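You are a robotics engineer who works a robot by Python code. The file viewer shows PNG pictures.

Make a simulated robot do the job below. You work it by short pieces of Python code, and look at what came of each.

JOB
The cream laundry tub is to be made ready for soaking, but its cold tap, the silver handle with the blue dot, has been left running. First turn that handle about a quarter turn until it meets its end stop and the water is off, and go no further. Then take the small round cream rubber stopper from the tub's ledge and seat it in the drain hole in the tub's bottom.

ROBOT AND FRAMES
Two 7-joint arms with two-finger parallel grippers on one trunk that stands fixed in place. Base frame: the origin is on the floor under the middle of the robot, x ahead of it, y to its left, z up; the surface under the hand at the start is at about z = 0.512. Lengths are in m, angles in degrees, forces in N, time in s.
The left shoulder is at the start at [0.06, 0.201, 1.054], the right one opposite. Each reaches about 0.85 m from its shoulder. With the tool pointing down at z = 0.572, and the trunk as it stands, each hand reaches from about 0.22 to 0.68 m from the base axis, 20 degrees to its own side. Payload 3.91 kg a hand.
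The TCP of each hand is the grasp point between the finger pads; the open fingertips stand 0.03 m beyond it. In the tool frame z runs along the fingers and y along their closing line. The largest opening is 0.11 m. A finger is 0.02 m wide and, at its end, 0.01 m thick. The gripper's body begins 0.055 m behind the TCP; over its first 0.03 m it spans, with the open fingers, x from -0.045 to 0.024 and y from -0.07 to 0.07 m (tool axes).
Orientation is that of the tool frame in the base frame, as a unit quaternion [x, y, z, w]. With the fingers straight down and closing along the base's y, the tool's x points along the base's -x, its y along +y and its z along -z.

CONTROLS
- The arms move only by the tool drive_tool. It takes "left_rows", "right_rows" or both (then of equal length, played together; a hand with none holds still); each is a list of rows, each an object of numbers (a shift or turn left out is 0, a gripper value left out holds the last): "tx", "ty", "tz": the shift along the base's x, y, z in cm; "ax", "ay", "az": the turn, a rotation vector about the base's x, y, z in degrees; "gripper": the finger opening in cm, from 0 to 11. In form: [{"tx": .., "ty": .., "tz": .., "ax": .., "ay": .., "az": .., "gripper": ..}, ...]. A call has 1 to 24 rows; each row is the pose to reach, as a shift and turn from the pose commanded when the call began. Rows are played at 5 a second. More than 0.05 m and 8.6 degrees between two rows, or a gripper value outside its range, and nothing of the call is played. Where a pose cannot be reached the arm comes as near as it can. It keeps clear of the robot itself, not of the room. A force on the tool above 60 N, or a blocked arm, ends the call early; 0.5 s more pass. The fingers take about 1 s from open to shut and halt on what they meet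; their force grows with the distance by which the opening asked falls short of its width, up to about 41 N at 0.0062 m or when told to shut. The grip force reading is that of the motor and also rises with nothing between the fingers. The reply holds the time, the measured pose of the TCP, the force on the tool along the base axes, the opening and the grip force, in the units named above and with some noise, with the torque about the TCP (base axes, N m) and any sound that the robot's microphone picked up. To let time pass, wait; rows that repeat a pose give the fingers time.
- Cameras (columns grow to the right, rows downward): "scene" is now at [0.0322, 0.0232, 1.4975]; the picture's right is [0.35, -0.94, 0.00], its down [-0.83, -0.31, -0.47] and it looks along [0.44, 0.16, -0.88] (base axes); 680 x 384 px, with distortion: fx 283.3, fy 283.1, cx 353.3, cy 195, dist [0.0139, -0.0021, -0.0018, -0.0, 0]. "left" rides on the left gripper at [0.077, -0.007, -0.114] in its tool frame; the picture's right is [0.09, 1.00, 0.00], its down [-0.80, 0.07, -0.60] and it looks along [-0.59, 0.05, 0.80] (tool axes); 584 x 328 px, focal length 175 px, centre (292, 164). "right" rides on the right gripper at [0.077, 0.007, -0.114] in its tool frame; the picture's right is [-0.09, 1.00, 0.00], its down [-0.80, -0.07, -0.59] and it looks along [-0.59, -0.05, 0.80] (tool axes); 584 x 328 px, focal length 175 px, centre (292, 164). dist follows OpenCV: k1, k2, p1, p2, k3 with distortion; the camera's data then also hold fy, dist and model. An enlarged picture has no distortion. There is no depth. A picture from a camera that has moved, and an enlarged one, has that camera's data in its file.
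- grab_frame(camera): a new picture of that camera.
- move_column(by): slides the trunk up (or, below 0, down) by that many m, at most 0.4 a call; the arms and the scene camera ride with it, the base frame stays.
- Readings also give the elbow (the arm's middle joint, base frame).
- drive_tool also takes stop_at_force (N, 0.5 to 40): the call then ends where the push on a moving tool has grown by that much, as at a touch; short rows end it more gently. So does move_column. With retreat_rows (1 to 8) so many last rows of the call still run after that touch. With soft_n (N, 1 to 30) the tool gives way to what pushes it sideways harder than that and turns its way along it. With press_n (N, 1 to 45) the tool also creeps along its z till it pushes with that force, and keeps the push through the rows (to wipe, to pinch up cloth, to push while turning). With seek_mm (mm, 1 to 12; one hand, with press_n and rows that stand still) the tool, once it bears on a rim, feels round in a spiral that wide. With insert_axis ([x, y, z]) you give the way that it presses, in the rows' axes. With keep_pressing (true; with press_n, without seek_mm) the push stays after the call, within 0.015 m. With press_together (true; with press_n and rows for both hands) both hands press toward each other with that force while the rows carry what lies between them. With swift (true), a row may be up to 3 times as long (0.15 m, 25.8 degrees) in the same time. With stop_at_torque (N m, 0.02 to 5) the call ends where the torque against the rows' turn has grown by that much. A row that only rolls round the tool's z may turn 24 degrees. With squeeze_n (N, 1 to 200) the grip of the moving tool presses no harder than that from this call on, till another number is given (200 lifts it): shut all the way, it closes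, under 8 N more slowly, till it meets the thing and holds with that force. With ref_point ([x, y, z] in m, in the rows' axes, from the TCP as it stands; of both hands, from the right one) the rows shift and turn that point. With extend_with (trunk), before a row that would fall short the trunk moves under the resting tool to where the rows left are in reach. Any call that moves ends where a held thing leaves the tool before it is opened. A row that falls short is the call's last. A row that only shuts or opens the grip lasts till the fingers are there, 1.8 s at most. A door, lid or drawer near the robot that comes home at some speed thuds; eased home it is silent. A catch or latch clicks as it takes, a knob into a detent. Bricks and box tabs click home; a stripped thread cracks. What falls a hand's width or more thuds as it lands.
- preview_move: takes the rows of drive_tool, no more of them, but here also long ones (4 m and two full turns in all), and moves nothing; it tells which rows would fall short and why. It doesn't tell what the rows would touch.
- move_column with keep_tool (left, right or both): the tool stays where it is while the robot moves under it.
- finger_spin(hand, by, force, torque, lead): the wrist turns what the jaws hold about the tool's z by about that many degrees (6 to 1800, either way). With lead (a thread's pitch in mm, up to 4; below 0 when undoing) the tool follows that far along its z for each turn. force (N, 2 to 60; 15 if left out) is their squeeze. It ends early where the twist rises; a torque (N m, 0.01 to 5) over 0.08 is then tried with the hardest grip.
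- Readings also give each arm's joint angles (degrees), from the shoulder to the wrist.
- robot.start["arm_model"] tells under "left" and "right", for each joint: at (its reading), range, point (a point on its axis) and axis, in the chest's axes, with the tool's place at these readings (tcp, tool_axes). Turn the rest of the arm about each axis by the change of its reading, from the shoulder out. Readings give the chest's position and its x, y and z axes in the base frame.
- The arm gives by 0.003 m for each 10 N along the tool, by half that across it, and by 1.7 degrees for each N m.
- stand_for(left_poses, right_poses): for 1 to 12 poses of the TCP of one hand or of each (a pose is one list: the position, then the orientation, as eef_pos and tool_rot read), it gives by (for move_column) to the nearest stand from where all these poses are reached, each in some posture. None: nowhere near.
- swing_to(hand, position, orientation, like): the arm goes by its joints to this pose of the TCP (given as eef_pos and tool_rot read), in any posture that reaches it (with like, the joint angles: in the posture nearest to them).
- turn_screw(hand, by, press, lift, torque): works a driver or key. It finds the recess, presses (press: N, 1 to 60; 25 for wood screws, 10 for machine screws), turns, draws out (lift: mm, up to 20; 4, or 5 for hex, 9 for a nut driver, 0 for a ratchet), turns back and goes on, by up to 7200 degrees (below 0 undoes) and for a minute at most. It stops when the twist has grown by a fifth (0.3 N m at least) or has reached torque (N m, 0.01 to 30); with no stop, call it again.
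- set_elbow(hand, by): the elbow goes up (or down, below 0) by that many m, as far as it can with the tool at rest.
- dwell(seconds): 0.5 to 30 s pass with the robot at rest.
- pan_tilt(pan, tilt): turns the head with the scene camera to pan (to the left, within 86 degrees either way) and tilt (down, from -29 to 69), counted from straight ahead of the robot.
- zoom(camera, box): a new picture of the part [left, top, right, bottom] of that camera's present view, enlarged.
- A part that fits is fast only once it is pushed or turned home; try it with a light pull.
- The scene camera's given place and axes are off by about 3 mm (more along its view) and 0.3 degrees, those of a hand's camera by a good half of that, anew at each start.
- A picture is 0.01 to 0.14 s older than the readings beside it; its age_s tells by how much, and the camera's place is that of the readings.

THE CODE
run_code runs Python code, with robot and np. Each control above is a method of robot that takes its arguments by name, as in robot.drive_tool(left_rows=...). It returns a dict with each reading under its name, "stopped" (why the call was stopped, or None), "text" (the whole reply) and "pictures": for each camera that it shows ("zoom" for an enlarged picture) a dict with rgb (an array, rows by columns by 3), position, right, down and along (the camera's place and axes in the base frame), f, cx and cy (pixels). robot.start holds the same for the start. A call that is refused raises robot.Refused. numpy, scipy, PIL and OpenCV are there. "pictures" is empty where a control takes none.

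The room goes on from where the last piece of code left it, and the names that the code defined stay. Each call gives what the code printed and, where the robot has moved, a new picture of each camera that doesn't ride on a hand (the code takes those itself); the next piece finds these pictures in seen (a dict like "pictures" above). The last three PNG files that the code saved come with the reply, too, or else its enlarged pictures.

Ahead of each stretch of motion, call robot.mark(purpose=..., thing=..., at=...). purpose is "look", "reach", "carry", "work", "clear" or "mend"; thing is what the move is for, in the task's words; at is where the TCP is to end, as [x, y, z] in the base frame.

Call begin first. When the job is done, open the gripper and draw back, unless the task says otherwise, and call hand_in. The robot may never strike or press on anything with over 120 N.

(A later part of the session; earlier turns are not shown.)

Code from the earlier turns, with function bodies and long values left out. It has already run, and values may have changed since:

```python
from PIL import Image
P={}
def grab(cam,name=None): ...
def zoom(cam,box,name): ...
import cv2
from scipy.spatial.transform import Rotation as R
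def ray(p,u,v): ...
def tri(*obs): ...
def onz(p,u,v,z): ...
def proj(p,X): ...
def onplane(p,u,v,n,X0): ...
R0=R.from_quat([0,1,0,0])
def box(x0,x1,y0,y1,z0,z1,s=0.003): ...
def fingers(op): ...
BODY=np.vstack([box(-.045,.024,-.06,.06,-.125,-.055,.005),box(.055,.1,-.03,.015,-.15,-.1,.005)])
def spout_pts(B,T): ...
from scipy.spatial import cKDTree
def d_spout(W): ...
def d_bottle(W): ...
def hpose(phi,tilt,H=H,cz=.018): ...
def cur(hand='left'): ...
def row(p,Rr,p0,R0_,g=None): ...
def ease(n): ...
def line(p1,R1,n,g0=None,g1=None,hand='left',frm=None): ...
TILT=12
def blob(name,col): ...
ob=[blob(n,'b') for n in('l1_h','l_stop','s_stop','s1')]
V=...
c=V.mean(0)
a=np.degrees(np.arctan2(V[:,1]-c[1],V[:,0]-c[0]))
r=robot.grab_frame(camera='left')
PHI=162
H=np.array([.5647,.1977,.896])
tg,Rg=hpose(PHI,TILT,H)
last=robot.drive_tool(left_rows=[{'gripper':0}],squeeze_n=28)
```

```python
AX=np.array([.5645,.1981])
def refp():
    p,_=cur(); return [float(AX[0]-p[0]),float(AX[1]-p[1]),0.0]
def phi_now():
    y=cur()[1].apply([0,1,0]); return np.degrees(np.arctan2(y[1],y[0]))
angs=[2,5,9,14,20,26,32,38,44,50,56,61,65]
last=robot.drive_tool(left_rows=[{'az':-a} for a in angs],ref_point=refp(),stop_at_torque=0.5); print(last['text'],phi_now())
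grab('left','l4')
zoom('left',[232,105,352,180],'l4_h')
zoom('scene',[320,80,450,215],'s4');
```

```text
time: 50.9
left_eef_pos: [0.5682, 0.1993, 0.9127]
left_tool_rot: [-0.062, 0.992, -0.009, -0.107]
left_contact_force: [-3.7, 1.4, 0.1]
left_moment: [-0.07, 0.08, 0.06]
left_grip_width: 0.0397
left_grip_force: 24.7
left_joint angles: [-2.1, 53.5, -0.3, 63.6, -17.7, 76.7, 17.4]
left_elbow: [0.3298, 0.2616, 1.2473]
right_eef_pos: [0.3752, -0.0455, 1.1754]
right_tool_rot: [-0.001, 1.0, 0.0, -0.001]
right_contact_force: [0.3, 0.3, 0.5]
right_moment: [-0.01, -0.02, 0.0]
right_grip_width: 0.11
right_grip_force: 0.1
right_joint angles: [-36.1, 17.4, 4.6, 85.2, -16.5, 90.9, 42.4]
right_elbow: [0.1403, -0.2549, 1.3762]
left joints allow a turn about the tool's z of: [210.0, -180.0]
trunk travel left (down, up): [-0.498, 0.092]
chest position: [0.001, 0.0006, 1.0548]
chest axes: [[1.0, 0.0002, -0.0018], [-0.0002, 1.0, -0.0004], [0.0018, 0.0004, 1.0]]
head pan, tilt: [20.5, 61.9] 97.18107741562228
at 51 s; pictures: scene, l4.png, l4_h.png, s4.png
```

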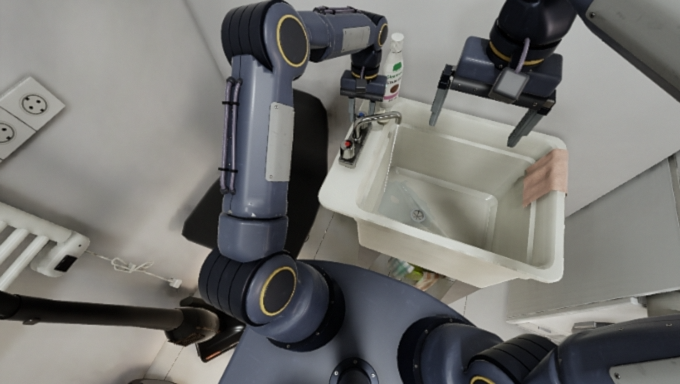

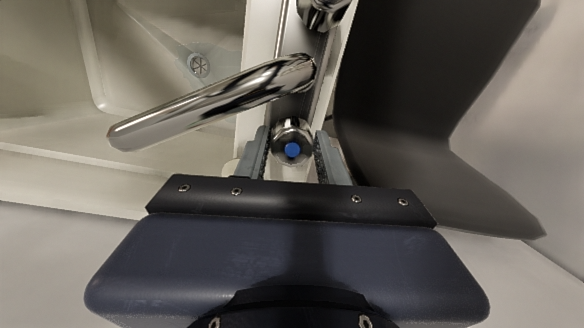

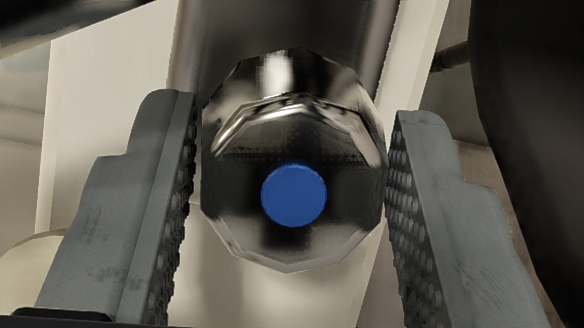

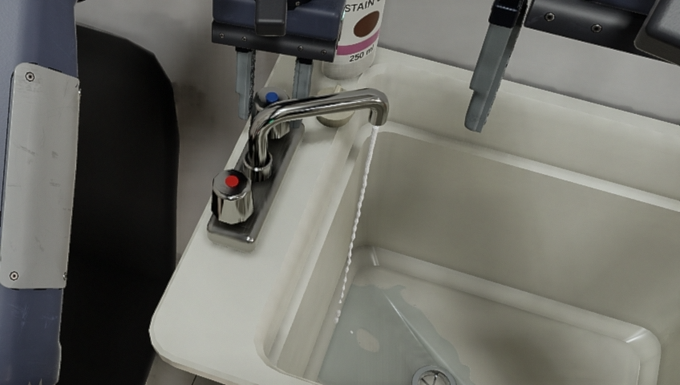

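```python
zoom('left',[170,45,230,85],'l4_drain')
angs=[2,5,8,11,14,16,18,20,21.5,23,24.5,26,27.5,29,30.5,32,33.5,35]
last=robot.drive_tool(left_rows=[{'az':-a} for a in angs],ref_point=refp(),stop_at_torque=0.2); print(last['text'],phi_now())
grab('left','l5')
zoom('left',[232,105,352,180],'l5_h')
zoom('scene',[320,80,450,215],'s5');
```

```text
time: 58.5
left_eef_pos: [0.5677, 0.1969, 0.9132]
left_tool_rot: [0.162, 0.981, 0.02, -0.108]
left_contact_force: [0.1, -0.5, -0.8]
left_moment: [0.1, -0.02, -0.05]
left_grip_width: 0.0396
left_grip_force: 24.5
left_joint angles: [-3.0, 54.2, 2.3, 63.9, -25.2, 78.0, -3.3]
left_elbow: [0.336, 0.2568, 1.2419]
right_eef_pos: [0.3754, -0.0459, 1.1753]
right_tool_rot: [-0.001, 1.0, 0.0, -0.001]
right_contact_force: [0.0, 0.0, 0.3]
right_moment: [0.03, 0.01, 0.03]
right_grip_width: 0.11
right_grip_force: 0.0
right_joint angles: [-36.1, 17.3, 4.6, 85.2, -16.4, 90.9, 42.4]
right_elbow: [0.1417, -0.2564, 1.3787]
left joints allow a turn about the tool's z of: [180.0, -200.0]
trunk travel left (down, up): [-0.498, 0.092]
chest position: [0.0014, 0.0003, 1.0548]
chest axes: [[1.0, -0.0002, -0.0021], [0.0002, 1.0, -0.0002], [0.0021, 0.0002, 1.0]]
head pan, tilt: [20.5, 61.9]
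stopped in row 14 (left hand): the torque grew by the amount asked; the commanded pose is now the measured one 71.2190144843677
at 59 s; pictures: scene, l5.png, l5_h.png, s5.png
```

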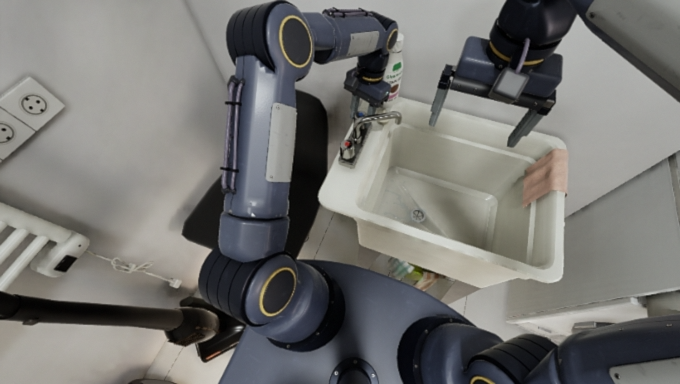

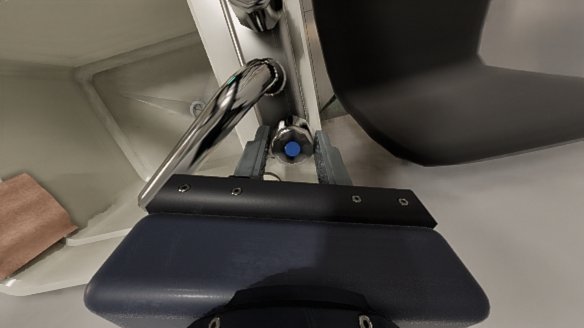

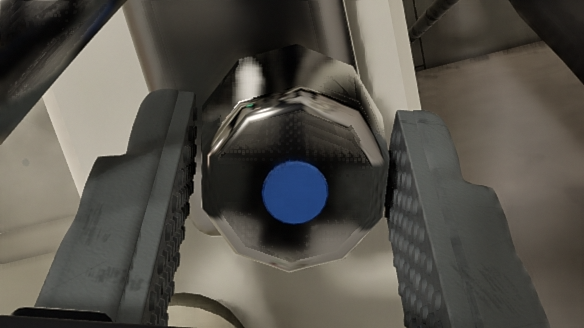

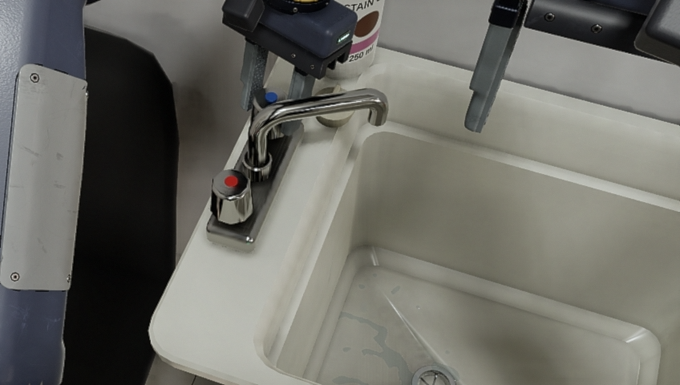

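```python
zoom('scene',[365,100,425,150],'s5_sp')
zoom('scene',[325,50,425,130],'s5_hand')
from scipy.optimize import least_squares
def fitcircle(obs,x0):
    def res(x):
        out=[]
        for n,pts in obs:
            for uv in pts:
                q=onz(n,*uv,x[2]); out.append(np.hypot(q[0]-x[0],q[1]-x[1])-x[3])
        return np.array(out)
    s=least_squares(res,x0); return s.x,np.abs(s.fun).max()
o1=('l1_s',[(178,155),(184,121),(202,90),(230,69),(262,61),(298,66),(334,84),(365,115),(381,155),(385,195),(375,232),(352,262),(305,280),(265,275),(225,252),(193,212)])
o2=('l2_s',[(181,135),(188,103),(205,77),(232,58),(270,50),(310,57),(345,75),(377,107),(396,146),(401,188),(390,232),(360,265),(305,280),(265,272),(225,245),(195,200)])
print(fitcircle([o1,o2],[.626,.149,.86,.023]))
for z in (.855,.86,.865):
    for o in(o1,o2):
        q=np.array([onz(o[0],*uv,z) for uv in o[1]]); s=least_squares(lambda x:np.hypot(q[:,0]-x[0],q[:,1]-x[1])-x[2],[.626,.149,.023]); print(z,o[0],s.x)
    print('  ',onz('l_stop',236,196,z),onz('s_stop',398,180,z))
print('tab top far',tri(('l1_s',215,196),('l2_s',209,190)),tri(('l1_s',215,196),('l2_s',209,190),('l_stop',230.5,239),('s_stop',414,110)))
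for z in(.872,.876,.88):
    a,b=onz('l2_s',210,191,z),onz('l2_s',320,163,z); print(z,a,b,np.degrees(np.arctan2(*(a-b)[[1,0]])),np.linalg.norm(onz('l2_s',262,161,z)-onz('l2_s',272,193,z)))
    a,b=onz('l1_s',216,197,z),onz('l1_s',311,159,z); print(z,a,b,np.degrees(np.arctan2(*(a-b)[[1,0]])))
Image.fromarray(P['l4_drain']['rgb']).save('l4_drain.png')
```

```text
(array([0.6315, 0.1495, 0.8481, 0.0238]), np.float64(0.0005035378028717466))
0.855 l1_s [0.6297 0.1499 0.0231]
0.855 l2_s [0.6286 0.1496 0.0231]
   [0.6267 0.1469 0.855 ] [0.634  0.1516 0.855 ]
0.86 l1_s [0.6283 0.1502 0.0227]
0.86 l2_s [0.6267 0.1497 0.0225]
   [0.623  0.1481 0.86  ] [0.6294 0.1506 0.86  ]
0.865 l1_s [0.6268 0.1505 0.0222]
0.865 l2_s [0.6248 0.1497 0.0219]
   [0.6193 0.1493 0.865 ] [0.6247 0.1496 0.865 ]
tab top far (array([0.6435, 0.1492, 0.8631]), [0.0, 0.0]) (array([0.637 , 0.1496, 0.8769]), [0.0018, 0.0003, 0.0029, 0.0015])
0.872 [0.639  0.1496 0.872 ] [0.6163 0.1497 0.872 ] -0.17252843595919887 0.005953659863697226
0.872 [0.6404 0.1501 0.872 ] [0.6179 0.1503 0.872 ] -0.5523108132032416
0.876 [0.6371 0.1496 0.876 ] [0.6149 0.1497 0.876 ] -0.1725284359591813 0.005813326101441559
0.876 [0.639  0.1503 0.876 ] [0.6168 0.1505 0.876 ] -0.5523108132031957
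0.88 [0.6351 0.1497 0.88  ] [0.6135 0.1497 0.88  ] -0.17252843595923706 0.005672992339185893
0.88 [0.6377 0.1506 0.88  ] [0.6158 0.1508 0.88  ] -0.5523108132032184
at 63 s; pictures: s5_sp.png, s5_hand.png, l4_drain.png
```

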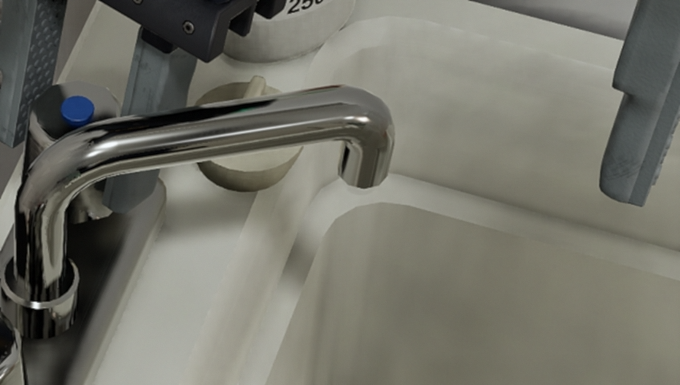

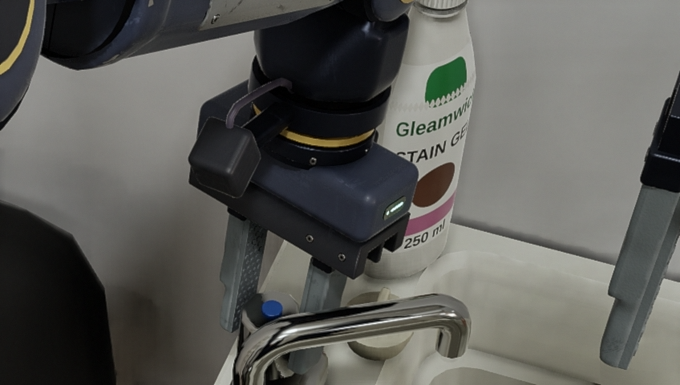

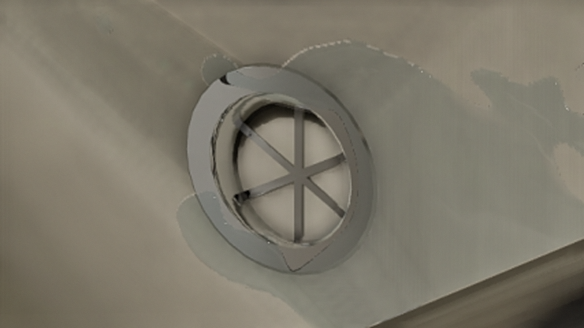

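```python
P['s0']=robot.start['pictures']['scene']
def ell(pts):
    e=cv2.fitEllipse(np.array(pts,np.float32)); return e[0]
OBS={'blue':[blob(n,'b') for n in('l_stop','l1_h','l2_h','l4_h','l5_h','s_stop')],
 'red':[blob(n,'r') for n in('l1_r','l_tap','s_tap','r_tap')]+[('l2',434.5,117.5)],
 'drain':[('s_drain',321,193.5),('l_drain',286.5,167.5),('r_drain',279.5,165),('l4_drain',280.5,169)],
 'tabfar':[('l1_s',215,196),('l2_s',209,190),('l_stop',230.5,238),('s_stop',414,110)],
 'disc':[('l1_s',*proj('l1_s',[.6283,.1502,.86])),('l2_s',*proj('l2_s',[.6267,.1497,.86])),('l_stop',236,197),('s_stop',398,180)]}
X0={'blue':[.5645,.198,.91],'red':[.457,.198,.91],'drain':[.52,-.053,.527],'tabfar':[.638,.15,.875],'disc':[.627,.15,.858]}
def camfix(n,th):
    p=dict(P[n]); k='slr'.index(n[0]); t=th[6*k:6*k+6]
    M=np.c_[p['right'],p['down'],p['along']]
    p['position']=p['position']+M@t[:3]; M=M@R.from_rotvec(t[3:]).as_matrix()
    p['right'],p['down'],p['along']=M.T; return p
def BA():
    names=list(OBS)
    def res(x):
        th=x[:18]; out=[]
        for i,nm in enumerate(names):
            X=x[18+3*i:21+3*i]
            for n,u,v in OBS[nm]:
                p=camfix(n,th); o,d=ray(p,u,v); L=np.linalg.norm(X-o)
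                out+=list(np.cross(X-o,d)/np.hypot(.0004,.0012*L))
        sg=np.array([.003,.003,.005]+[.005]*3+([.0018,.0018,.003]+[.003]*3)*2)
        return np.r_[out,th/sg]
    s=least_squares(res,np.r_[np.zeros(18),np.concatenate([X0[n] for n in names])],x_scale=.001)
    sd=np.sqrt(np.diag(np.linalg.inv(s.jac.T@s.jac)))
    for i,nm in enumerate(names): print(nm,s.x[18+3*i:21+3*i],sd[18+3*i:21+3*i])
    print('cost',s.cost,s.x[:18]); return s.x[:18]
TH=BA()
F=lambda n:camfix(n,TH)
print('bottle base',[onz(F('l2_s'),*uv,.845) for uv in[(50,183),(110,215),(155,260),(172,310)]],[onz(F('s_stop'),*uv,.845) for uv in[(360,80),(410,92),(470,82),(520,55)]])
print('cap',tri((F('l1'),10,172),(F('s_bottle'),365,57)))
print('drain outer/inner',[np.linalg.norm(onz(F('r_drain'),a,165,.525)-onz(F('r_drain'),b,165,.525)) for a,b in((236,323),(247,312))])
# tub
print('near inner rim',[onz(F('right0'),*uv,.845) for uv in[(165,72),(260,57),(362,47)]])
print('bottom near',[onz(F('right0'),*uv,.54) for uv in[(225,66),(330,56),(238,138),(326,131)]])
Image.fromarray(P['right0']['rgb']).resize((1168,656)).save('a.png')
```

```text
blue [0.5641 0.1982 0.9087] [0.0004 0.0003 0.0021]
red [0.4554 0.1976 0.91  ] [0.0006 0.0006 0.0019]
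drain [ 0.5223 -0.054   0.5109] [0.0011 0.0015 0.0038]
tabfar [0.6412 0.1497 0.8667] [0.0012 0.0006 0.0027]
disc [0.6295 0.1499 0.8516] [0.001  0.0006 0.0027]
cost 11.43332845807435 [ 0.0006  0.0014  0.0035 -0.0033 -0.0006  0.0022 -0.001  -0.0002  0.0003
  0.0003  0.0073 -0.0005  0.0002 -0.0004 -0.002   0.0022 -0.0003  0.0003]
bottle base [array([0.6851, 0.14  , 0.845 ]), array([0.6755, 0.1493, 0.845 ]), array([0.6704, 0.1609, 0.845 ]), array([0.6718, 0.1726, 0.845 ])] [array([0.6681, 0.1724, 0.845 ]), array([0.6686, 0.1579, 0.845 ]), array([0.678 , 0.1433, 0.845 ]), array([0.6927, 0.1331, 0.845 ])]
cap (array([0.7088, 0.1575, 1.049 ]), [0.0003, 0.0003])
drain outer/inner [np.float64(0.056858394643874995), np.float64(0.04248040977567556)]
near inner rim [array([ 0.3376, -0.334 ,  0.845 ]), array([ 0.3279, -0.1119,  0.845 ]), array([0.3291, 0.1079, 0.845 ])]
bottom near [array([ 0.3657, -0.2988,  0.54  ]), array([0.3684, 0.0951, 0.54  ]), array([ 0.6678, -0.3319,  0.54  ]), array([0.6686, 0.0882, 0.54  ])]
at 63 s; pictures: a.png
```

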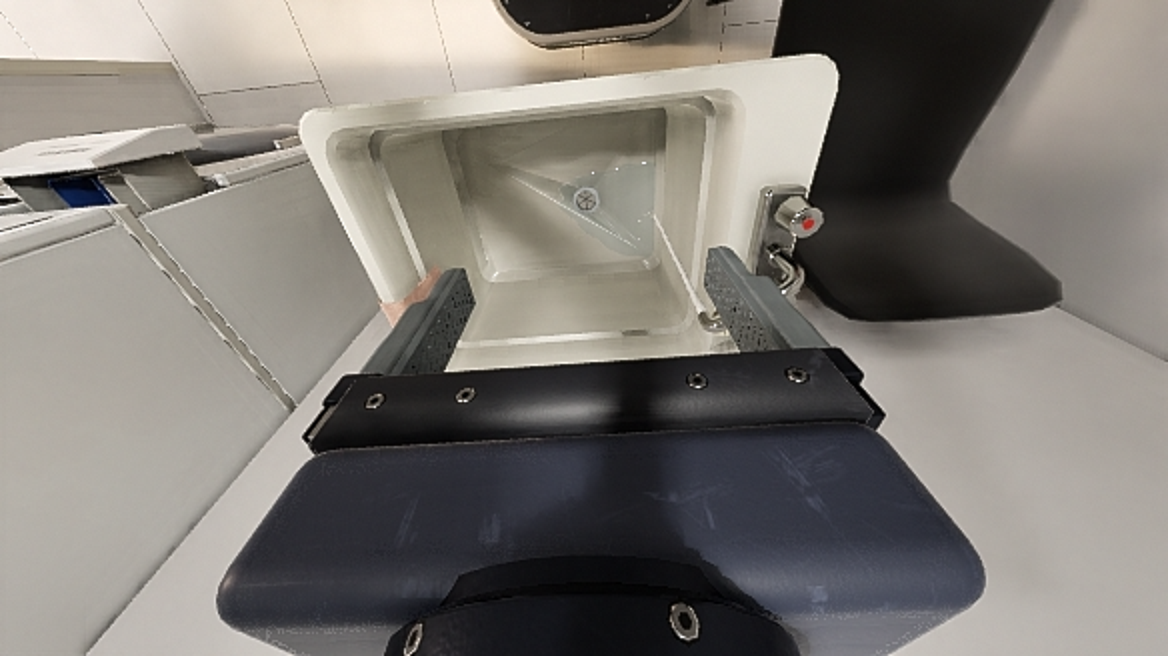

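```python
print('machine side',[onplane(F('right0'),u/2,v/2,[1,0,0],[.75,0,0]) for u,v in[(60,652),(293,408),(372,320)]], onz(F('right0'),150,80,0))
print('far rim',[onz(F('s0'),*uv,.84) for uv in[(440,109),(555,137)]])
print('cab front',onplane(F('right0'),58,105,[0,1,0],[0,-.65,0]))
AM=robot.start['arm_model']
def fk(q,hand='left',chest=np.array([.0013,.0005,1.0548])):
    m=AM[hand]; Rr=R.identity(); t=np.zeros(3); pts=[]
    for i in range(7):
        p=np.array(m['point'][i]); a=np.array(m['axis'][i]); pts.append(Rr.apply(p)+t)
        Ri=R.from_rotvec(a*np.radians(q[i]-m['at'][i])); t=t+Rr.apply(p-Ri.apply(p)); Rr=Rr*Ri
    return np.array(pts)+chest,Rr.apply(m['tcp'])+t+chest,Rr*R.from_matrix(np.array(m['tool_axes']).T)
print(fk(last['left_joint angles'])[:2])
ST=np.array([.6295,.1499,.852])
def spose(tilt,yaw=0,S=ST,gap=.0035):
    Rr=R.from_euler('z',yaw,degrees=True)*R.from_euler('y',tilt,degrees=True)*R0
    return S+[0,0,gap]-Rr.apply([0,0,.03]),Rr
print('spout tip',tri((F('s_tap'),459,143),(F('r_tap'),178,265)))
SP=cKDTree(spout_pts([.510,.198],[.570,.093])-[0,0,.006])
def d_bottle(W):
    r=np.interp(W[:,2],[.84,.97,1.02,1.05,1.06],[.028,.031,.016,.016,-.05]); return (np.hypot(W[:,0]-.703,W[:,1]-.158)-r).min()
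for tilt in (0,-4,-6,-8,-10,-12):
    t,Rr=spose(tilt); W=Rr.apply(BODY)+t
    print(tilt,round(1000*d_spout(W),1),round(1000*d_bottle(W),1))
DR=np.array([.5223,-.054,.516])
p0,Ra=cur(); pr,Rrr=cur('right')
ts,Rs=spose(-6)
for yaw in (0,-25):
    td,Rd=spose(-6,yaw,DR)
    L=[(p0-Ra.apply([0,0,.08]),Ra),(ts-Rs.apply([0,0,.08]),Rs),(ts,Rs),(ts-Rs.apply([0,0,.13]),Rs),(td+[0,0,.43],Rd),(td+[0,0,.3],Rd),(td+[0,0,.15],Rd),(td,Rd),(td-[0,0,.02],Rd)]
    print(yaw,robot.preview_move(left_rows=[row(*l,p0,Ra) for l in L])['text'])
    print(yaw,robot.preview_move(left_rows=[row(*l,p0,Ra) for l in L],right_rows=[{'tx':-2,'ty':-16,'tz':1}]*len(L))['text'])
```

```text
machine side [array([ 0.75  , -0.6466,  1.1934]), array([ 0.75  , -0.6205,  0.8558]), array([ 0.75  , -0.6127,  0.5714])] [ 0.4511 -1.0166 -0.    ]
far rim [array([ 0.73  , -0.0031,  0.84  ]), array([ 0.7353, -0.338 ,  0.84  ])]
cab front [ 0.3864 -0.65    0.8398]
(array([[0.0602, 0.1463, 0.904 ],
       [0.06  , 0.2014, 1.0552],
       [0.142 , 0.2176, 1.1125],
       [0.3335, 0.2557, 1.2462],
       [0.4213, 0.2318, 1.205 ],
       [0.6078, 0.1812, 1.1174],
       [0.5937, 0.1865, 1.049 ]]), array([0.5664, 0.1965, 0.9172]))
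spout tip (array([0.5615, 0.093 , 0.9168]), [0.0, 0.0])
0 27.5 -2.3
-4 21.4 4.2
-6 18.4 7.3
-8 15.4 10.4
-10 12.4 13.5
-12 9.3 16.7
0 every row is in reach
0 every row is in reach
-25 every row is in reach
-25 every row is in reach
at 67 s; pictures: scene
```

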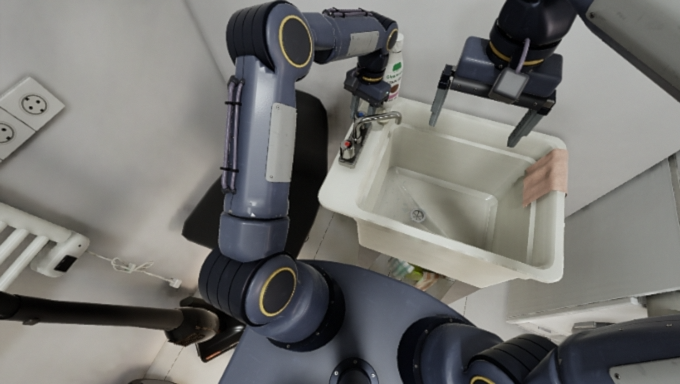

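```python
def ik(p,Rr,q0,hand='left'):
    q0=np.array(q0,float)
    def res(q):
        _,t,Rq=fk(q,hand); return np.r_[(t-p)*1000,(Rq*Rr.inv()).as_rotvec(degrees=True)*3,(q-q0)*.02]
    return least_squares(res,q0).x
def seg(a,b,n=30): return a+(b-a)*np.linspace(0,1,n)[:,None]
RH=Rrr.apply(np.vstack([fingers(.11),BODY,box(-.045,.045,-.045,.045,-.25,-.125,.01)]))+pr
RIM=np.vstack([seg(np.array([.335,-.34,.84]),np.array([.335,.12,.84]),90),seg(np.array([.335,.125,.84]),np.array([.7,.125,.84]),90)])
FAU=np.vstack([SP.data,[[.456,.198,.91]]])
ts,Rs=spose(-10)
def simulate(L,q,RH=RH):
    for a,b in zip(L[:-1],L[1:]):
        for s in (.33,.66,1):
            p=a[0]+(b[0]-a[0])*s; Rr=R.from_rotvec((b[1]*a[1].inv()).as_rotvec()*s)*a[1]
            q=ik(p,Rr,q); J=fk(q)[0]; A=cKDTree(np.vstack([seg(J[1],J[3]),seg(J[3],J[5]),seg(J[5],J[6])]))
            print(p,q.round(0),'elbow',J[3].round(3),'RH %.3f rim %.3f fau %.3f'%tuple(A.query(X)[0].min() for X in(RH,RIM,FAU)))
for yaw in (-20,):
    td,Rd=spose(-10,yaw,DR)
    L=[(p0,Ra),(ts-Rs.apply([0,0,.08]),Rs),(ts,Rs),(ts-Rs.apply([0,0,.13]),Rs),(td+[0.04,0,.45],Rd),(td+[0.03,0,.3],Rd),(td+[0,0,.15],Rd),(td,Rd)]
    simulate(L,last['left_joint angles'])
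```

```text
[0.5818 0.1814 0.9299] [ -5.  52.   2.  66. -24.  72.   4.] elbow [0.324 0.253 1.259] RH 0.203 rim 0.230 fau 0.132
[0.5959 0.1659 0.9466] [ -7.  49.   1.  69. -24.  65.  12.] elbow [0.313 0.249 1.274] RH 0.193 rim 0.245 fau 0.143
[0.6104 0.1499 0.9638] [-10.  47.  -1.  71. -25.  58.  20.] elbow [0.302 0.241 1.287] RH 0.179 rim 0.258 fau 0.154
[0.615  0.1499 0.9378] [ -9.  49.  -1.  71. -25.  55.  21.] elbow [0.313 0.239 1.276] RH 0.181 rim 0.232 fau 0.131
[0.6196 0.1499 0.9118] [ -8.  52.  -1.  71. -26.  52.  21.] elbow [0.324 0.237 1.263] RH 0.182 rim 0.206 fau 0.109
[0.6243 0.1499 0.885 ] [ -7.  55.  -2.  70. -26.  49.  21.] elbow [0.335 0.234 1.248] RH 0.184 rim 0.180 fau 0.089
[0.6168 0.1499 0.9273] [ -9.  51.  -1.  71. -25.  54.  21.] elbow [0.318 0.238 1.271] RH 0.182 rim 0.222 fau 0.122
[0.6094 0.1499 0.9695] [-10.  46.  -1.  71. -25.  58.  20.] elbow [0.3   0.242 1.29 ] RH 0.178 rim 0.264 fau 0.160
[0.6017 0.1499 1.0131] [-11.  42.   0.  70. -24.  64.  20.] elbow [0.283 0.245 1.306] RH 0.175 rim 0.307 fau 0.201
[0.5871 0.0832 1.0084] [-17.  44.   2.  71. -25.  63.  21.] elbow [0.286 0.219 1.306] RH 0.124 rim 0.304 fau 0.194
[0.5725 0.0165 1.0038] [-22.  48.   4.  70. -26.  63.  22.] elbow [0.291 0.19  1.302] RH 0.074 rim 0.314 fau 0.207
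[ 0.5574 -0.0522  0.999 ] [-28.  53.   6.  67. -26.  64.  22.] elbow [0.297 0.155 1.291] RH 0.026 rim 0.337 fau 0.237
[ 0.5541 -0.0522  0.9495] [-27.  55.   5.  71. -28.  57.  24.] elbow [0.308 0.15  1.279] RH 0.038 rim 0.296 fau 0.201
[ 0.5508 -0.0522  0.9   ] [-26.  59.   3.  74. -29.  50.  26.] elbow [0.32  0.141 1.262] RH 0.042 rim 0.257 fau 0.172
[ 0.5474 -0.0522  0.849 ] [-25.  64.   2.  76. -30.  44.  27.] elbow [0.334 0.131 1.24 ] RH 0.045 rim 0.221 fau 0.152
[ 0.5375 -0.0522  0.7995] [-25.  68.  -0.  77. -32.  37.  30.] elbow [0.344 0.118 1.218] RH 0.044 rim 0.193 fau 0.148
[ 0.5276 -0.0522  0.75  ] [-25.  74.  -3.  77. -33.  31.  32.] elbow [0.353 0.103 1.191] RH 0.049 rim 0.175 fau 0.152
[ 0.5174 -0.0522  0.699 ] [-26.  80.  -5.  76. -34.  26.  34.] elbow [0.361 0.086 1.158] RH 0.054 rim 0.157 fau 0.155
[ 0.5174 -0.0522  0.6495] [-24.  88.  -6.  71. -35.  23.  35.] elbow [0.368 0.076 1.117] RH 0.064 rim 0.141 fau 0.155
[ 0.5174 -0.0522  0.6   ] [-22.  95.  -7.  65. -35.  22.  34.] elbow [0.371 0.07  1.071] RH 0.090 rim 0.123 fau 0.158
[ 0.5174 -0.0522  0.549 ] [-20. 104.  -7.  56. -35.  22.  33.] elbow [0.369 0.069 1.02 ] RH 0.135 rim 0.102 fau 0.166
at 67 s; pictures: none, as the robot has not moved
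```

```python
from scipy.special import comb
def bez(C,s):
    C=np.array(C);n=len(C)-1; return sum(comb(n,i)*s**i*(1-s)**(n-i)*C[i] for i in range(n+1))
def sm(s,a,b):
    t=np.clip((s-a)/(b-a),0,1); return t*t*(3-2*t)
p0,Ra=cur()
pre=ts-Rs.apply([0,0,.05])
rv=(Rs*Ra.inv()).as_rotvec()
path=[]
for s in ease(11):
    p=bez([p0,p0+[.004,0,.075],pre-Rs.apply([0,0,.07]),pre],s); Rr=R.from_rotvec(rv*sm(s,.12,.85))*Ra; g=5+(2.6-5)*sm(s,.35,.8)
    path.append((p,Rr,g)); Wf=Rr.apply(fingers(.05))+p; Wb=Rr.apply(BODY)+p
    Wg=Rr.apply(fingers(g/100))+p
    dh=np.hypot(np.maximum(np.hypot(Wg[:,0]-AX[0],Wg[:,1]-AX[1])-.02,0),np.maximum(Wg[:,2]-.911,0)).min()
    print(p,round(g,1),'spout f %.3f b %.3f bottle %.3f handle %.3f'%(d_spout(Wf),d_spout(Wb),d_bottle(Wb),dh))
```

```text
[0.568  0.1968 0.9183] 5.0 spout f 0.008 b 0.018 bottle 0.052 handle 0.005
[0.5693 0.1959 0.9314] 5.0 spout f 0.007 b 0.030 bottle 0.052 handle 0.005
[0.5724 0.1928 0.9481] 5.0 spout f 0.007 b 0.046 bottle 0.052 handle 0.008
[0.5775 0.1867 0.9639] 5.0 spout f 0.011 b 0.062 bottle 0.054 handle 0.023
[0.5846 0.1782 0.9749] 4.8 spout f 0.015 b 0.072 bottle 0.054 handle 0.035
[0.5927 0.1686 0.9786] 3.9 spout f 0.021 b 0.074 bottle 0.052 handle 0.038
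[0.6006 0.1601 0.9743] 2.9 spout f 0.027 b 0.068 bottle 0.049 handle 0.035
[0.6073 0.154  0.9638] 2.6 spout f 0.029 b 0.057 bottle 0.045 handle 0.032
[0.612  0.1509 0.9504] 2.6 spout f 0.029 b 0.046 bottle 0.038 handle 0.030
[0.6147 0.15   0.939 ] 2.6 spout f 0.029 b 0.036 bottle 0.032 handle 0.031
[0.6156 0.1499 0.9343] 2.6 spout f 0.029 b 0.033 bottle 0.030 handle 0.031
at 67 s; pictures: none, as the robot has not moved
```

```python
robot.mark(purpose='clear',thing='cold tap handle with the blue dot',at=[float(v) for v in p0])
last=robot.drive_tool(left_rows=[{'gripper':5.0}]); print(last['left_grip_width'],last['left_contact_force'],last['left_eef_pos'])
if last['left_grip_width']>0.046:
    robot.mark(purpose='reach',thing='cream rubber stopper',at=[float(v) for v in ts])
    last=robot.drive_tool(left_rows=[row(p,Rr,p0,Ra,g) for p,Rr,g in path]); print(last['text'],pre,Rs.as_quat())
grab('left','l6')
zoom('left',[242,90,342,160],'l6_s')
zoom('scene',[340,80,420,145],'s6');
print(proj(F('l6_s'),ST),proj(F('l6_s'),[.6412,.1497,.8667]))
```

```text
0.0499 [-0.3, 0.4, 1.1] [0.5678, 0.1968, 0.9134]
time: 70.6
left_eef_pos: [0.6156, 0.1486, 0.9346]
left_tool_rot: [0.001, 0.996, -0.002, 0.088]
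left_contact_force: [0.1, -0.1, -0.5]
left_moment: [0.0, 0.01, 0.01]
left_grip_width: 0.0259
left_grip_force: 0.0
left_joint angles: [-9.2, 49.0, -1.1, 72.0, -25.1, 53.9, 20.6]
left_elbow: [0.3096, 0.2382, 1.276]
right_eef_pos: [0.3752, -0.0459, 1.1754]
right_tool_rot: [-0.001, 1.0, 0.0, -0.001]
right_contact_force: [0.0, 0.2, 0.3]
right_moment: [0.03, 0.0, 0.01]
right_grip_width: 0.11
right_grip_force: 0.1
right_joint angles: [-36.1, 17.3, 4.7, 85.2, -16.5, 90.9, 42.4]
right_elbow: [0.1417, -0.2564, 1.3787]
left joints allow a turn about the tool's z of: [210.0, -190.0]
trunk travel left (down, up): [-0.498, 0.092]
chest position: [0.0013, 0.0003, 1.0548]
chest axes: [[1.0, 0.0, -0.0021], [0.0, 1.0, -0.0001], [0.0021, 0.0001, 1.0]]
head pan, tilt: [20.5, 61.9] [0.6156 0.1499 0.9343] [0.     0.9962 0.     0.0872]
[295.8917 116.7937] [290.0132 190.4118]
at 71 s; pictures: scene, l6.png, l6_s.png, s6.png
```

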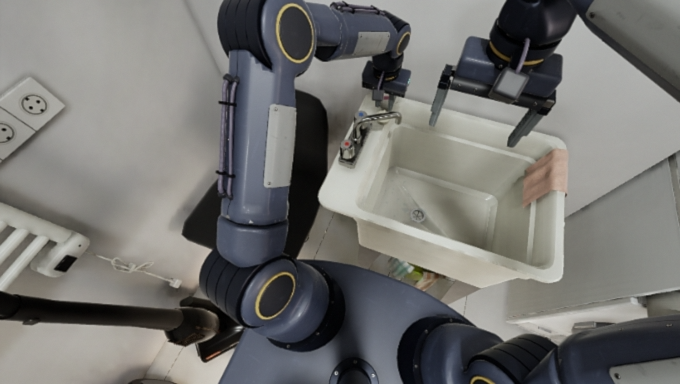

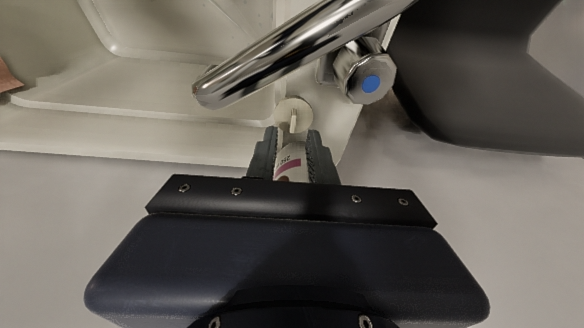

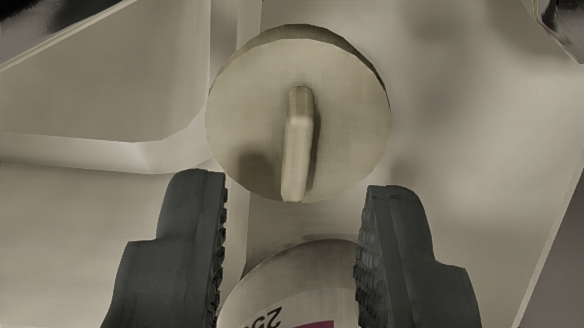

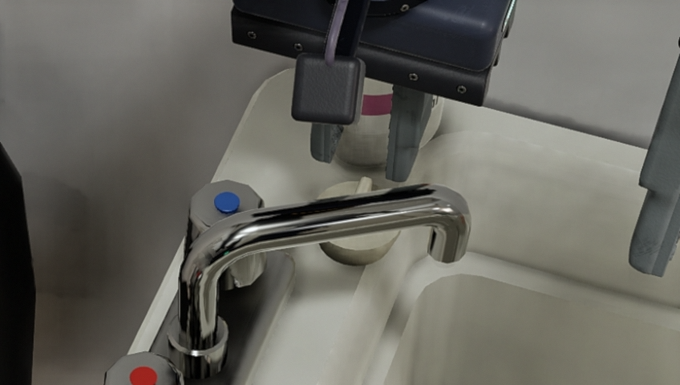

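```python
zoom('left',[330,55,410,110],'l6_h')
o6=('l6_s',[(205,120),(211,85),(228,62),(255,45),(295,38),(335,44),(365,62),(384,90),(392,120),(386,152),(365,178),(335,196),(265,198),(235,180),(213,153)])
q=np.array([onz(o6[0],*uv,.856) for uv in o6[1]]); s=least_squares(lambda x:np.hypot(q[:,0]-x[0],q[:,1]-x[1])-x[2],[.626,.149,.023]); print(s.x)
OBS['disc'].append(('l6_s',*proj('l6_s',[*s.x[:2],.856])))
OBS['tabfar'].append(('l6_s',292,199)); OBS['blue'].append(blob('l6_h','b'))
OBS['tabnear']=[('l6_s',299,121),('l2_s',320,163),('l1_s',311,159),('l_stop',229,198)]; X0['tabnear']=[.617,.15,.87]
TH=BA()
```

```text
[0.63   0.15   0.0231]
blue [0.5641 0.198  0.9122] [0.0003 0.0003 0.0014]
red [0.4555 0.1971 0.9135] [0.0005 0.0005 0.0012]
drain [ 0.5232 -0.0538  0.5161] [0.0009 0.0014 0.0032]
tabfar [0.6415 0.1498 0.8708] [0.0011 0.0004 0.002 ]
disc [0.6298 0.15   0.8562] [0.0009 0.0004 0.002 ]
tabnear [0.6182 0.1498 0.8723] [0.0009 0.0004 0.002 ]
cost 18.869305169459956 [ 0.0007  0.001   0.0021 -0.001  -0.0001  0.001  -0.0013  0.0009 -0.0035
 -0.0017  0.0079 -0.0029  0.0006  0.0005 -0.0031  0.0003 -0.0001  0.0002]
at 75 s; pictures: l6_h.png
```

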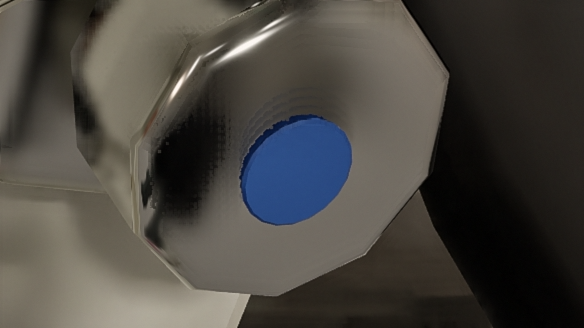

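```python
p0,Ra=cur()
for n in('l6_s',F('l6_s')):
    print([Ra.inv().apply(onplane(n,*uv,Ra.apply([1,0,0]),p0+Ra.apply([.009,0,0]))-p0) for uv in[(224,173),(369,186)]])
ST=np.array([.6299,.150,.856])
ts,Rs=spose(-10,0,ST,gap=.0025)
robot.mark(purpose='reach',thing='cream rubber stopper',at=[float(v) for v in ts])
last=robot.drive_tool(left_rows=line(ts,Rs,8,frm=((pre+p0)/2,Rs)),stop_at_force=4); print(last['text'],ts)
grab('left','l7')
zoom('left',[242,105,342,175],'l7_s')
zoom('scene',[350,95,410,135],'s7');
```

```text
[array([ 0.009 , -0.0135,  0.0296]), array([0.009 , 0.0142, 0.0291])]
[array([ 0.009 , -0.0139,  0.0284]), array([0.009 , 0.0142, 0.0282])]
time: 77.4
left_eef_pos: [0.6253, 0.1509, 0.8868]
left_tool_rot: [0.001, 0.996, -0.002, 0.088]
left_contact_force: [0.7, 1.3, 0.9]
left_moment: [0.0, 0.0, -0.01]
left_grip_width: 0.0259
left_grip_force: 0.0
left_joint angles: [-7.6, 54.3, -1.9, 70.8, -25.5, 49.4, 20.5]
left_elbow: [0.3313, 0.2357, 1.2509]
right_eef_pos: [0.3754, -0.0459, 1.1753]
right_tool_rot: [-0.001, 1.0, 0.0, -0.001]
right_contact_force: [-0.7, 0.3, 0.8]
right_moment: [0.03, -0.01, -0.01]
right_grip_width: 0.11
right_grip_force: 0.0
right_joint angles: [-36.1, 17.3, 4.7, 85.2, -16.5, 90.9, 42.4]
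right_elbow: [0.1417, -0.2564, 1.3787]
left joints allow a turn about the tool's z of: [210.0, -180.0]
trunk travel left (down, up): [-0.498, 0.092]
chest position: [0.0014, 0.0002, 1.0548]
chest axes: [[1.0, 0.0, -0.0022], [0.0, 1.0, -0.0001], [0.0022, 0.0001, 1.0]]
head pan, tilt: [20.5, 61.9] [0.6247 0.15   0.888 ]
at 78 s; pictures: scene, l7.png, l7_s.png, s7.png
```

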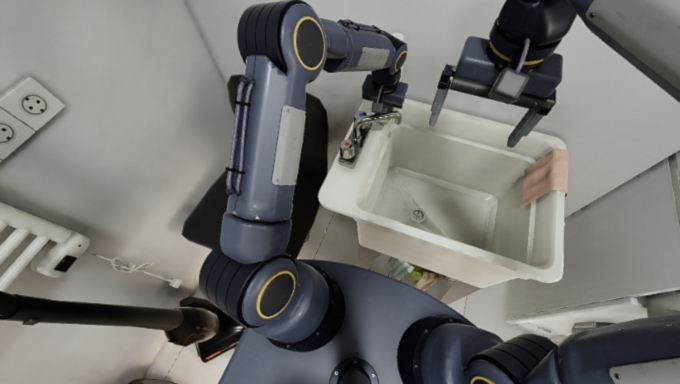

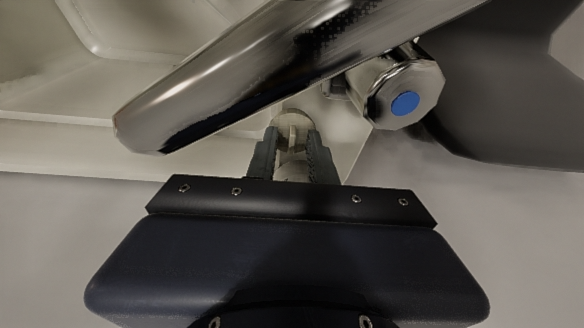

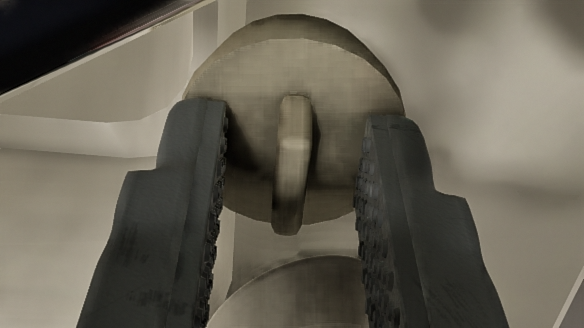

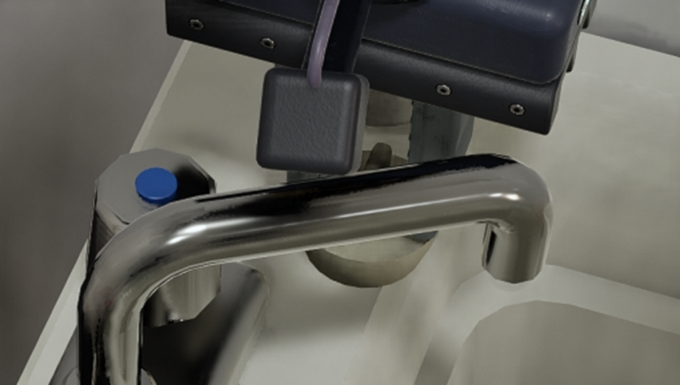

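```python
last=robot.drive_tool(left_rows=[{'gripper':0}],squeeze_n=25); print(last['text'])
GR=cur()
zoom('left',[242,105,342,175],'l8_s')
zoom('scene',[350,95,410,135],'s8');
```

```text
time: 83.0
left_eef_pos: [0.625, 0.1506, 0.8869]
left_tool_rot: [0.001, 0.996, -0.002, 0.087]
left_contact_force: [-0.2, 0.2, 0.4]
left_mean force: [-0.11, -0.16, 0.2]
left_moment: [0.0, -0.02, 0.02]
left_grip_width: 0.0049
left_grip_force: 23.7
left_joint angles: [-7.5, 54.3, -1.8, 70.7, -25.4, 49.6, 20.4]
left_elbow: [0.3332, 0.2372, 1.2532]
right_eef_pos: [0.3753, -0.0459, 1.1753]
right_tool_rot: [-0.001, 1.0, 0.0, -0.001]
right_contact_force: [0.1, -1.5, 0.4]
right_mean force: [0.1, -0.21, 0.11]
right_moment: [-0.04, 0.0, 0.01]
right_grip_width: 0.11
right_grip_force: 0.1
right_joint angles: [-36.1, 17.3, 4.7, 85.2, -16.5, 90.9, 42.4]
right_elbow: [0.1417, -0.2564, 1.3787]
left joints allow a turn about the tool's z of: [210.0, -180.0]
trunk travel left (down, up): [-0.498, 0.092]
chest position: [0.0014, 0.0002, 1.0548]
chest axes: [[1.0, 0.0, -0.0021], [0.0, 1.0, -0.0001], [0.0021, 0.0001, 1.0]]
head pan, tilt: [20.5, 61.9]
at 83 s; pictures: scene, l8_s.png, s8.png
```

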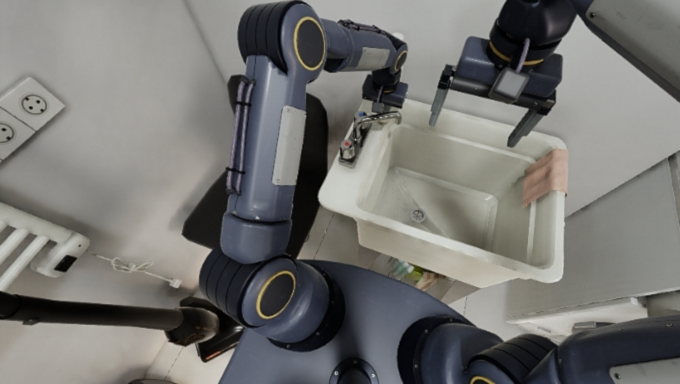

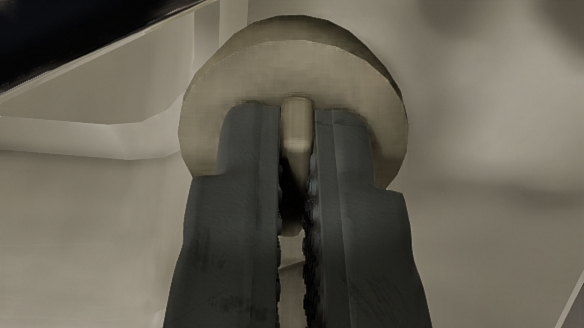

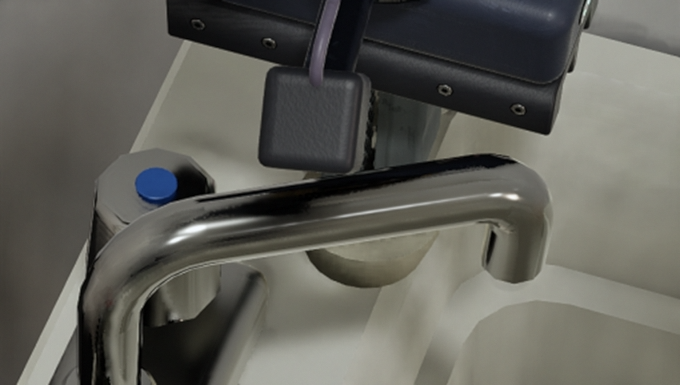

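```python
from scipy.interpolate import BSpline
p0,Ra=cur()
OFF=np.array([.6301,.1505,.856])-p0; print(OFF)
DR=np.array([.5232,-.0538,.515])
hov=DR+[0,0,.10]-OFF
Cp=np.array([p0,p0+[-.011,0,.065],p0+[-.022,-.005,.135],[.595,.06,1.03],[.555,-.05,1.0],[.535,-.056,.86],[hov[0]+.003,hov[1],.74],hov])
k=3;n=len(Cp); sp=BSpline(np.r_[[0]*k,np.linspace(0,1,n-k+1),[1]*k],Cp,k)
u=np.linspace(0,1,600); X=sp(u); sL=np.r_[0,np.cumsum(np.linalg.norm(np.diff(X,axis=0),axis=1))]
v=np.array([.15,.35,.55,.7,.8,.85,.9]+[1]*12+[.9,.75,.55,.35,.15]); ss=np.cumsum(v)/v.sum()*sL[-1]; print(sL[-1],np.diff(ss).max())
PT=np.array([np.interp(ss,sL,X[:,i]) for i in range(3)]).T
th=np.linspace(0,2*np.pi,30); DISC=np.vstack([np.c_[r*np.cos(th),r*np.sin(th),0*th+z] for r,z in((.023,0),(.02,-.017))])
q=last['left_joint angles']; rrows=[]
for i,p in enumerate(PT):
    s=sm(i+1,0,9); dR=np.array([-.02,-.16,0])*s; rrows.append({'tx':float(dR[0]*100),'ty':float(dR[1]*100)})
    W=np.vstack([Ra.apply(BODY)+p,DISC+p+OFF]); q=ik(p,Ra,q); J=fk(q)[0]; A=cKDTree(np.vstack([seg(J[1],J[3]),seg(J[3],J[5]),seg(J[5],J[6])]))
    print(p,'sp %.3f bo %.3f'%(d_spout(W),d_bottle(W)),'RH %.3f rim %.3f fau %.3f'%tuple(A.query(Y)[0].min() for Y in(RH+dR,RIM,FAU)),J[3].round(2))
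lrows=[row(p,Ra,p0,Ra) for p in PT]
print(robot.preview_move(left_rows=lrows,right_rows=rrows)['text'])
```

```text
[ 0.0051 -0.0001 -0.0309]
0.6553300407735495 0.03449105477755526
[0.6241 0.1506 0.892 ] sp 0.014 bo 0.013 RH 0.190 rim 0.187 fau 0.094 [0.33 0.24 1.25]
[0.6221 0.1505 0.9039] sp 0.015 bo 0.015 RH 0.204 rim 0.199 fau 0.103 [0.33 0.24 1.26]
[0.619  0.1502 0.9226] sp 0.025 bo 0.023 RH 0.224 rim 0.217 fau 0.119 [0.32 0.24 1.27]
[0.615  0.1491 0.9464] sp 0.043 bo 0.031 RH 0.247 rim 0.241 fau 0.139 [0.31 0.24 1.28]
[0.6104 0.1458 0.9734] sp 0.035 bo 0.035 RH 0.268 rim 0.267 fau 0.163 [0.3  0.24 1.29]
[0.6055 0.1363 1.0005] sp 0.028 bo 0.041 RH 0.283 rim 0.294 fau 0.188 [0.29 0.24 1.3 ]
[0.6006 0.113  1.0196] sp 0.025 bo 0.057 RH 0.283 rim 0.313 fau 0.204 [0.29 0.23 1.31]
[0.5948 0.0797 1.025 ] sp 0.028 bo 0.081 RH 0.267 rim 0.321 fau 0.211 [0.29 0.21 1.31]
[0.5871 0.0462 1.0224] sp 0.039 bo 0.108 RH 0.242 rim 0.325 fau 0.215 [0.29 0.19 1.3 ]
[0.5773 0.0141 1.0147] sp 0.060 bo 0.137 RH 0.212 rim 0.327 fau 0.220 [0.29 0.18 1.3 ]
[ 0.5664 -0.015   0.9999] sp 0.081 bo 0.163 RH 0.184 rim 0.324 fau 0.220 [0.29 0.16 1.3 ]
[ 0.5562 -0.0365  0.9753] sp 0.099 bo 0.159 RH 0.166 rim 0.313 fau 0.214 [0.29 0.14 1.29]
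[ 0.5485 -0.0477  0.9438] sp 0.094 bo 0.168 RH 0.162 rim 0.293 fau 0.201 [0.3  0.13 1.28]
[ 0.5427 -0.0524  0.9101] sp 0.084 bo 0.165 RH 0.159 rim 0.269 fau 0.186 [0.31 0.12 1.27]
[ 0.5378 -0.0541  0.876 ] sp 0.078 bo 0.170 RH 0.159 rim 0.246 fau 0.173 [0.31 0.12 1.26]
[ 0.5334 -0.0545  0.8418] sp 0.079 bo 0.174 RH 0.162 rim 0.221 fau 0.164 [0.32 0.11 1.25]
[ 0.5293 -0.0545  0.8076] sp 0.079 bo 0.177 RH 0.167 rim 0.198 fau 0.160 [0.33 0.1  1.23]
[ 0.5258 -0.0543  0.7733] sp 0.081 bo 0.180 RH 0.173 rim 0.180 fau 0.162 [0.34 0.09 1.21]
[ 0.5229 -0.054   0.7389] sp 0.092 bo 0.182 RH 0.179 rim 0.168 fau 0.165 [0.35 0.08 1.19]
[ 0.5209 -0.0539  0.7079] sp 0.109 bo 0.183 RH 0.184 rim 0.160 fau 0.166 [0.35 0.07 1.16]
[ 0.5195 -0.0538  0.6821] sp 0.127 bo 0.184 RH 0.188 rim 0.153 fau 0.166 [0.36 0.06 1.14]
[ 0.5187 -0.0537  0.6631] sp 0.142 bo 0.185 RH 0.191 rim 0.144 fau 0.167 [0.36 0.06 1.13]
[ 0.5183 -0.0537  0.6511] sp 0.152 bo 0.185 RH 0.193 rim 0.139 fau 0.167 [0.36 0.06 1.12]
[ 0.5181 -0.0537  0.6459] sp 0.156 bo 0.185 RH 0.194 rim 0.137 fau 0.168 [0.36 0.06 1.11]
every row is in reach
at 87 s; pictures: scene
```

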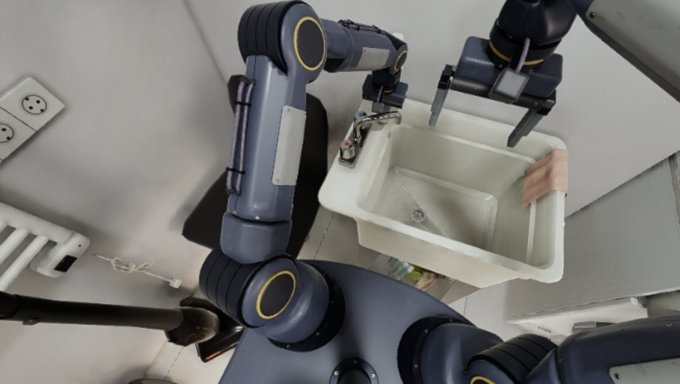

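```python
robot.mark(purpose='carry',thing='cream rubber stopper',at=[float(v) for v in DR+[0,0,.004]-OFF])
last=robot.drive_tool(left_rows=lrows,right_rows=rrows); print(last['text'],hov)
grab('left','l9')
zoom('left',[222,55,362,160],'l9_s')
zoom('scene',[370,160,470,240],'s9');
print(proj(F('l9_s'),DR),proj('l9_s',DR))
```

```text
time: 93.1
left_eef_pos: [0.5175, -0.0545, 0.6487]
left_tool_rot: [0.001, 0.996, -0.001, 0.087]
left_contact_force: [-0.5, 0.6, -0.5]
left_moment: [-0.02, -0.01, 0.0]
left_grip_width: 0.0049
left_grip_force: 23.7
left_joint angles: [-27.6, 88.6, -8.9, 70.0, -32.7, 25.0, 55.7]
left_elbow: [0.3573, 0.0545, 1.1171]
right_eef_pos: [0.3532, -0.2067, 1.1763]
right_tool_rot: [-0.001, 1.0, 0.0, -0.001]
right_contact_force: [-1.2, -0.6, 0.0]
right_moment: [-0.01, 0.01, -0.02]
right_grip_width: 0.11
right_grip_force: 0.0
right_joint angles: [-23.6, 0.1, -3.0, 95.2, -18.7, 91.9, 21.1]
right_elbow: [0.0603, -0.3178, 1.3719]
left joints allow a turn about the tool's z of: [250.0, -180.0]
right joints allow a turn about the tool's z of: [150.0, -190.0]
trunk travel left (down, up): [-0.498, 0.092]
chest position: [0.0013, -0.0007, 1.0547]
chest axes: [[1.0, 0.0, -0.0018], [0.0, 1.0, 0.0009], [0.0018, -0.0009, 1.0]]
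head pan, tilt: [20.5, 61.9] [ 0.5181 -0.0537  0.6459]
[298.4124 109.2549] [299.0383 108.9249]
at 94 s; pictures: scene, l9.png, l9_s.png, s9.png
```

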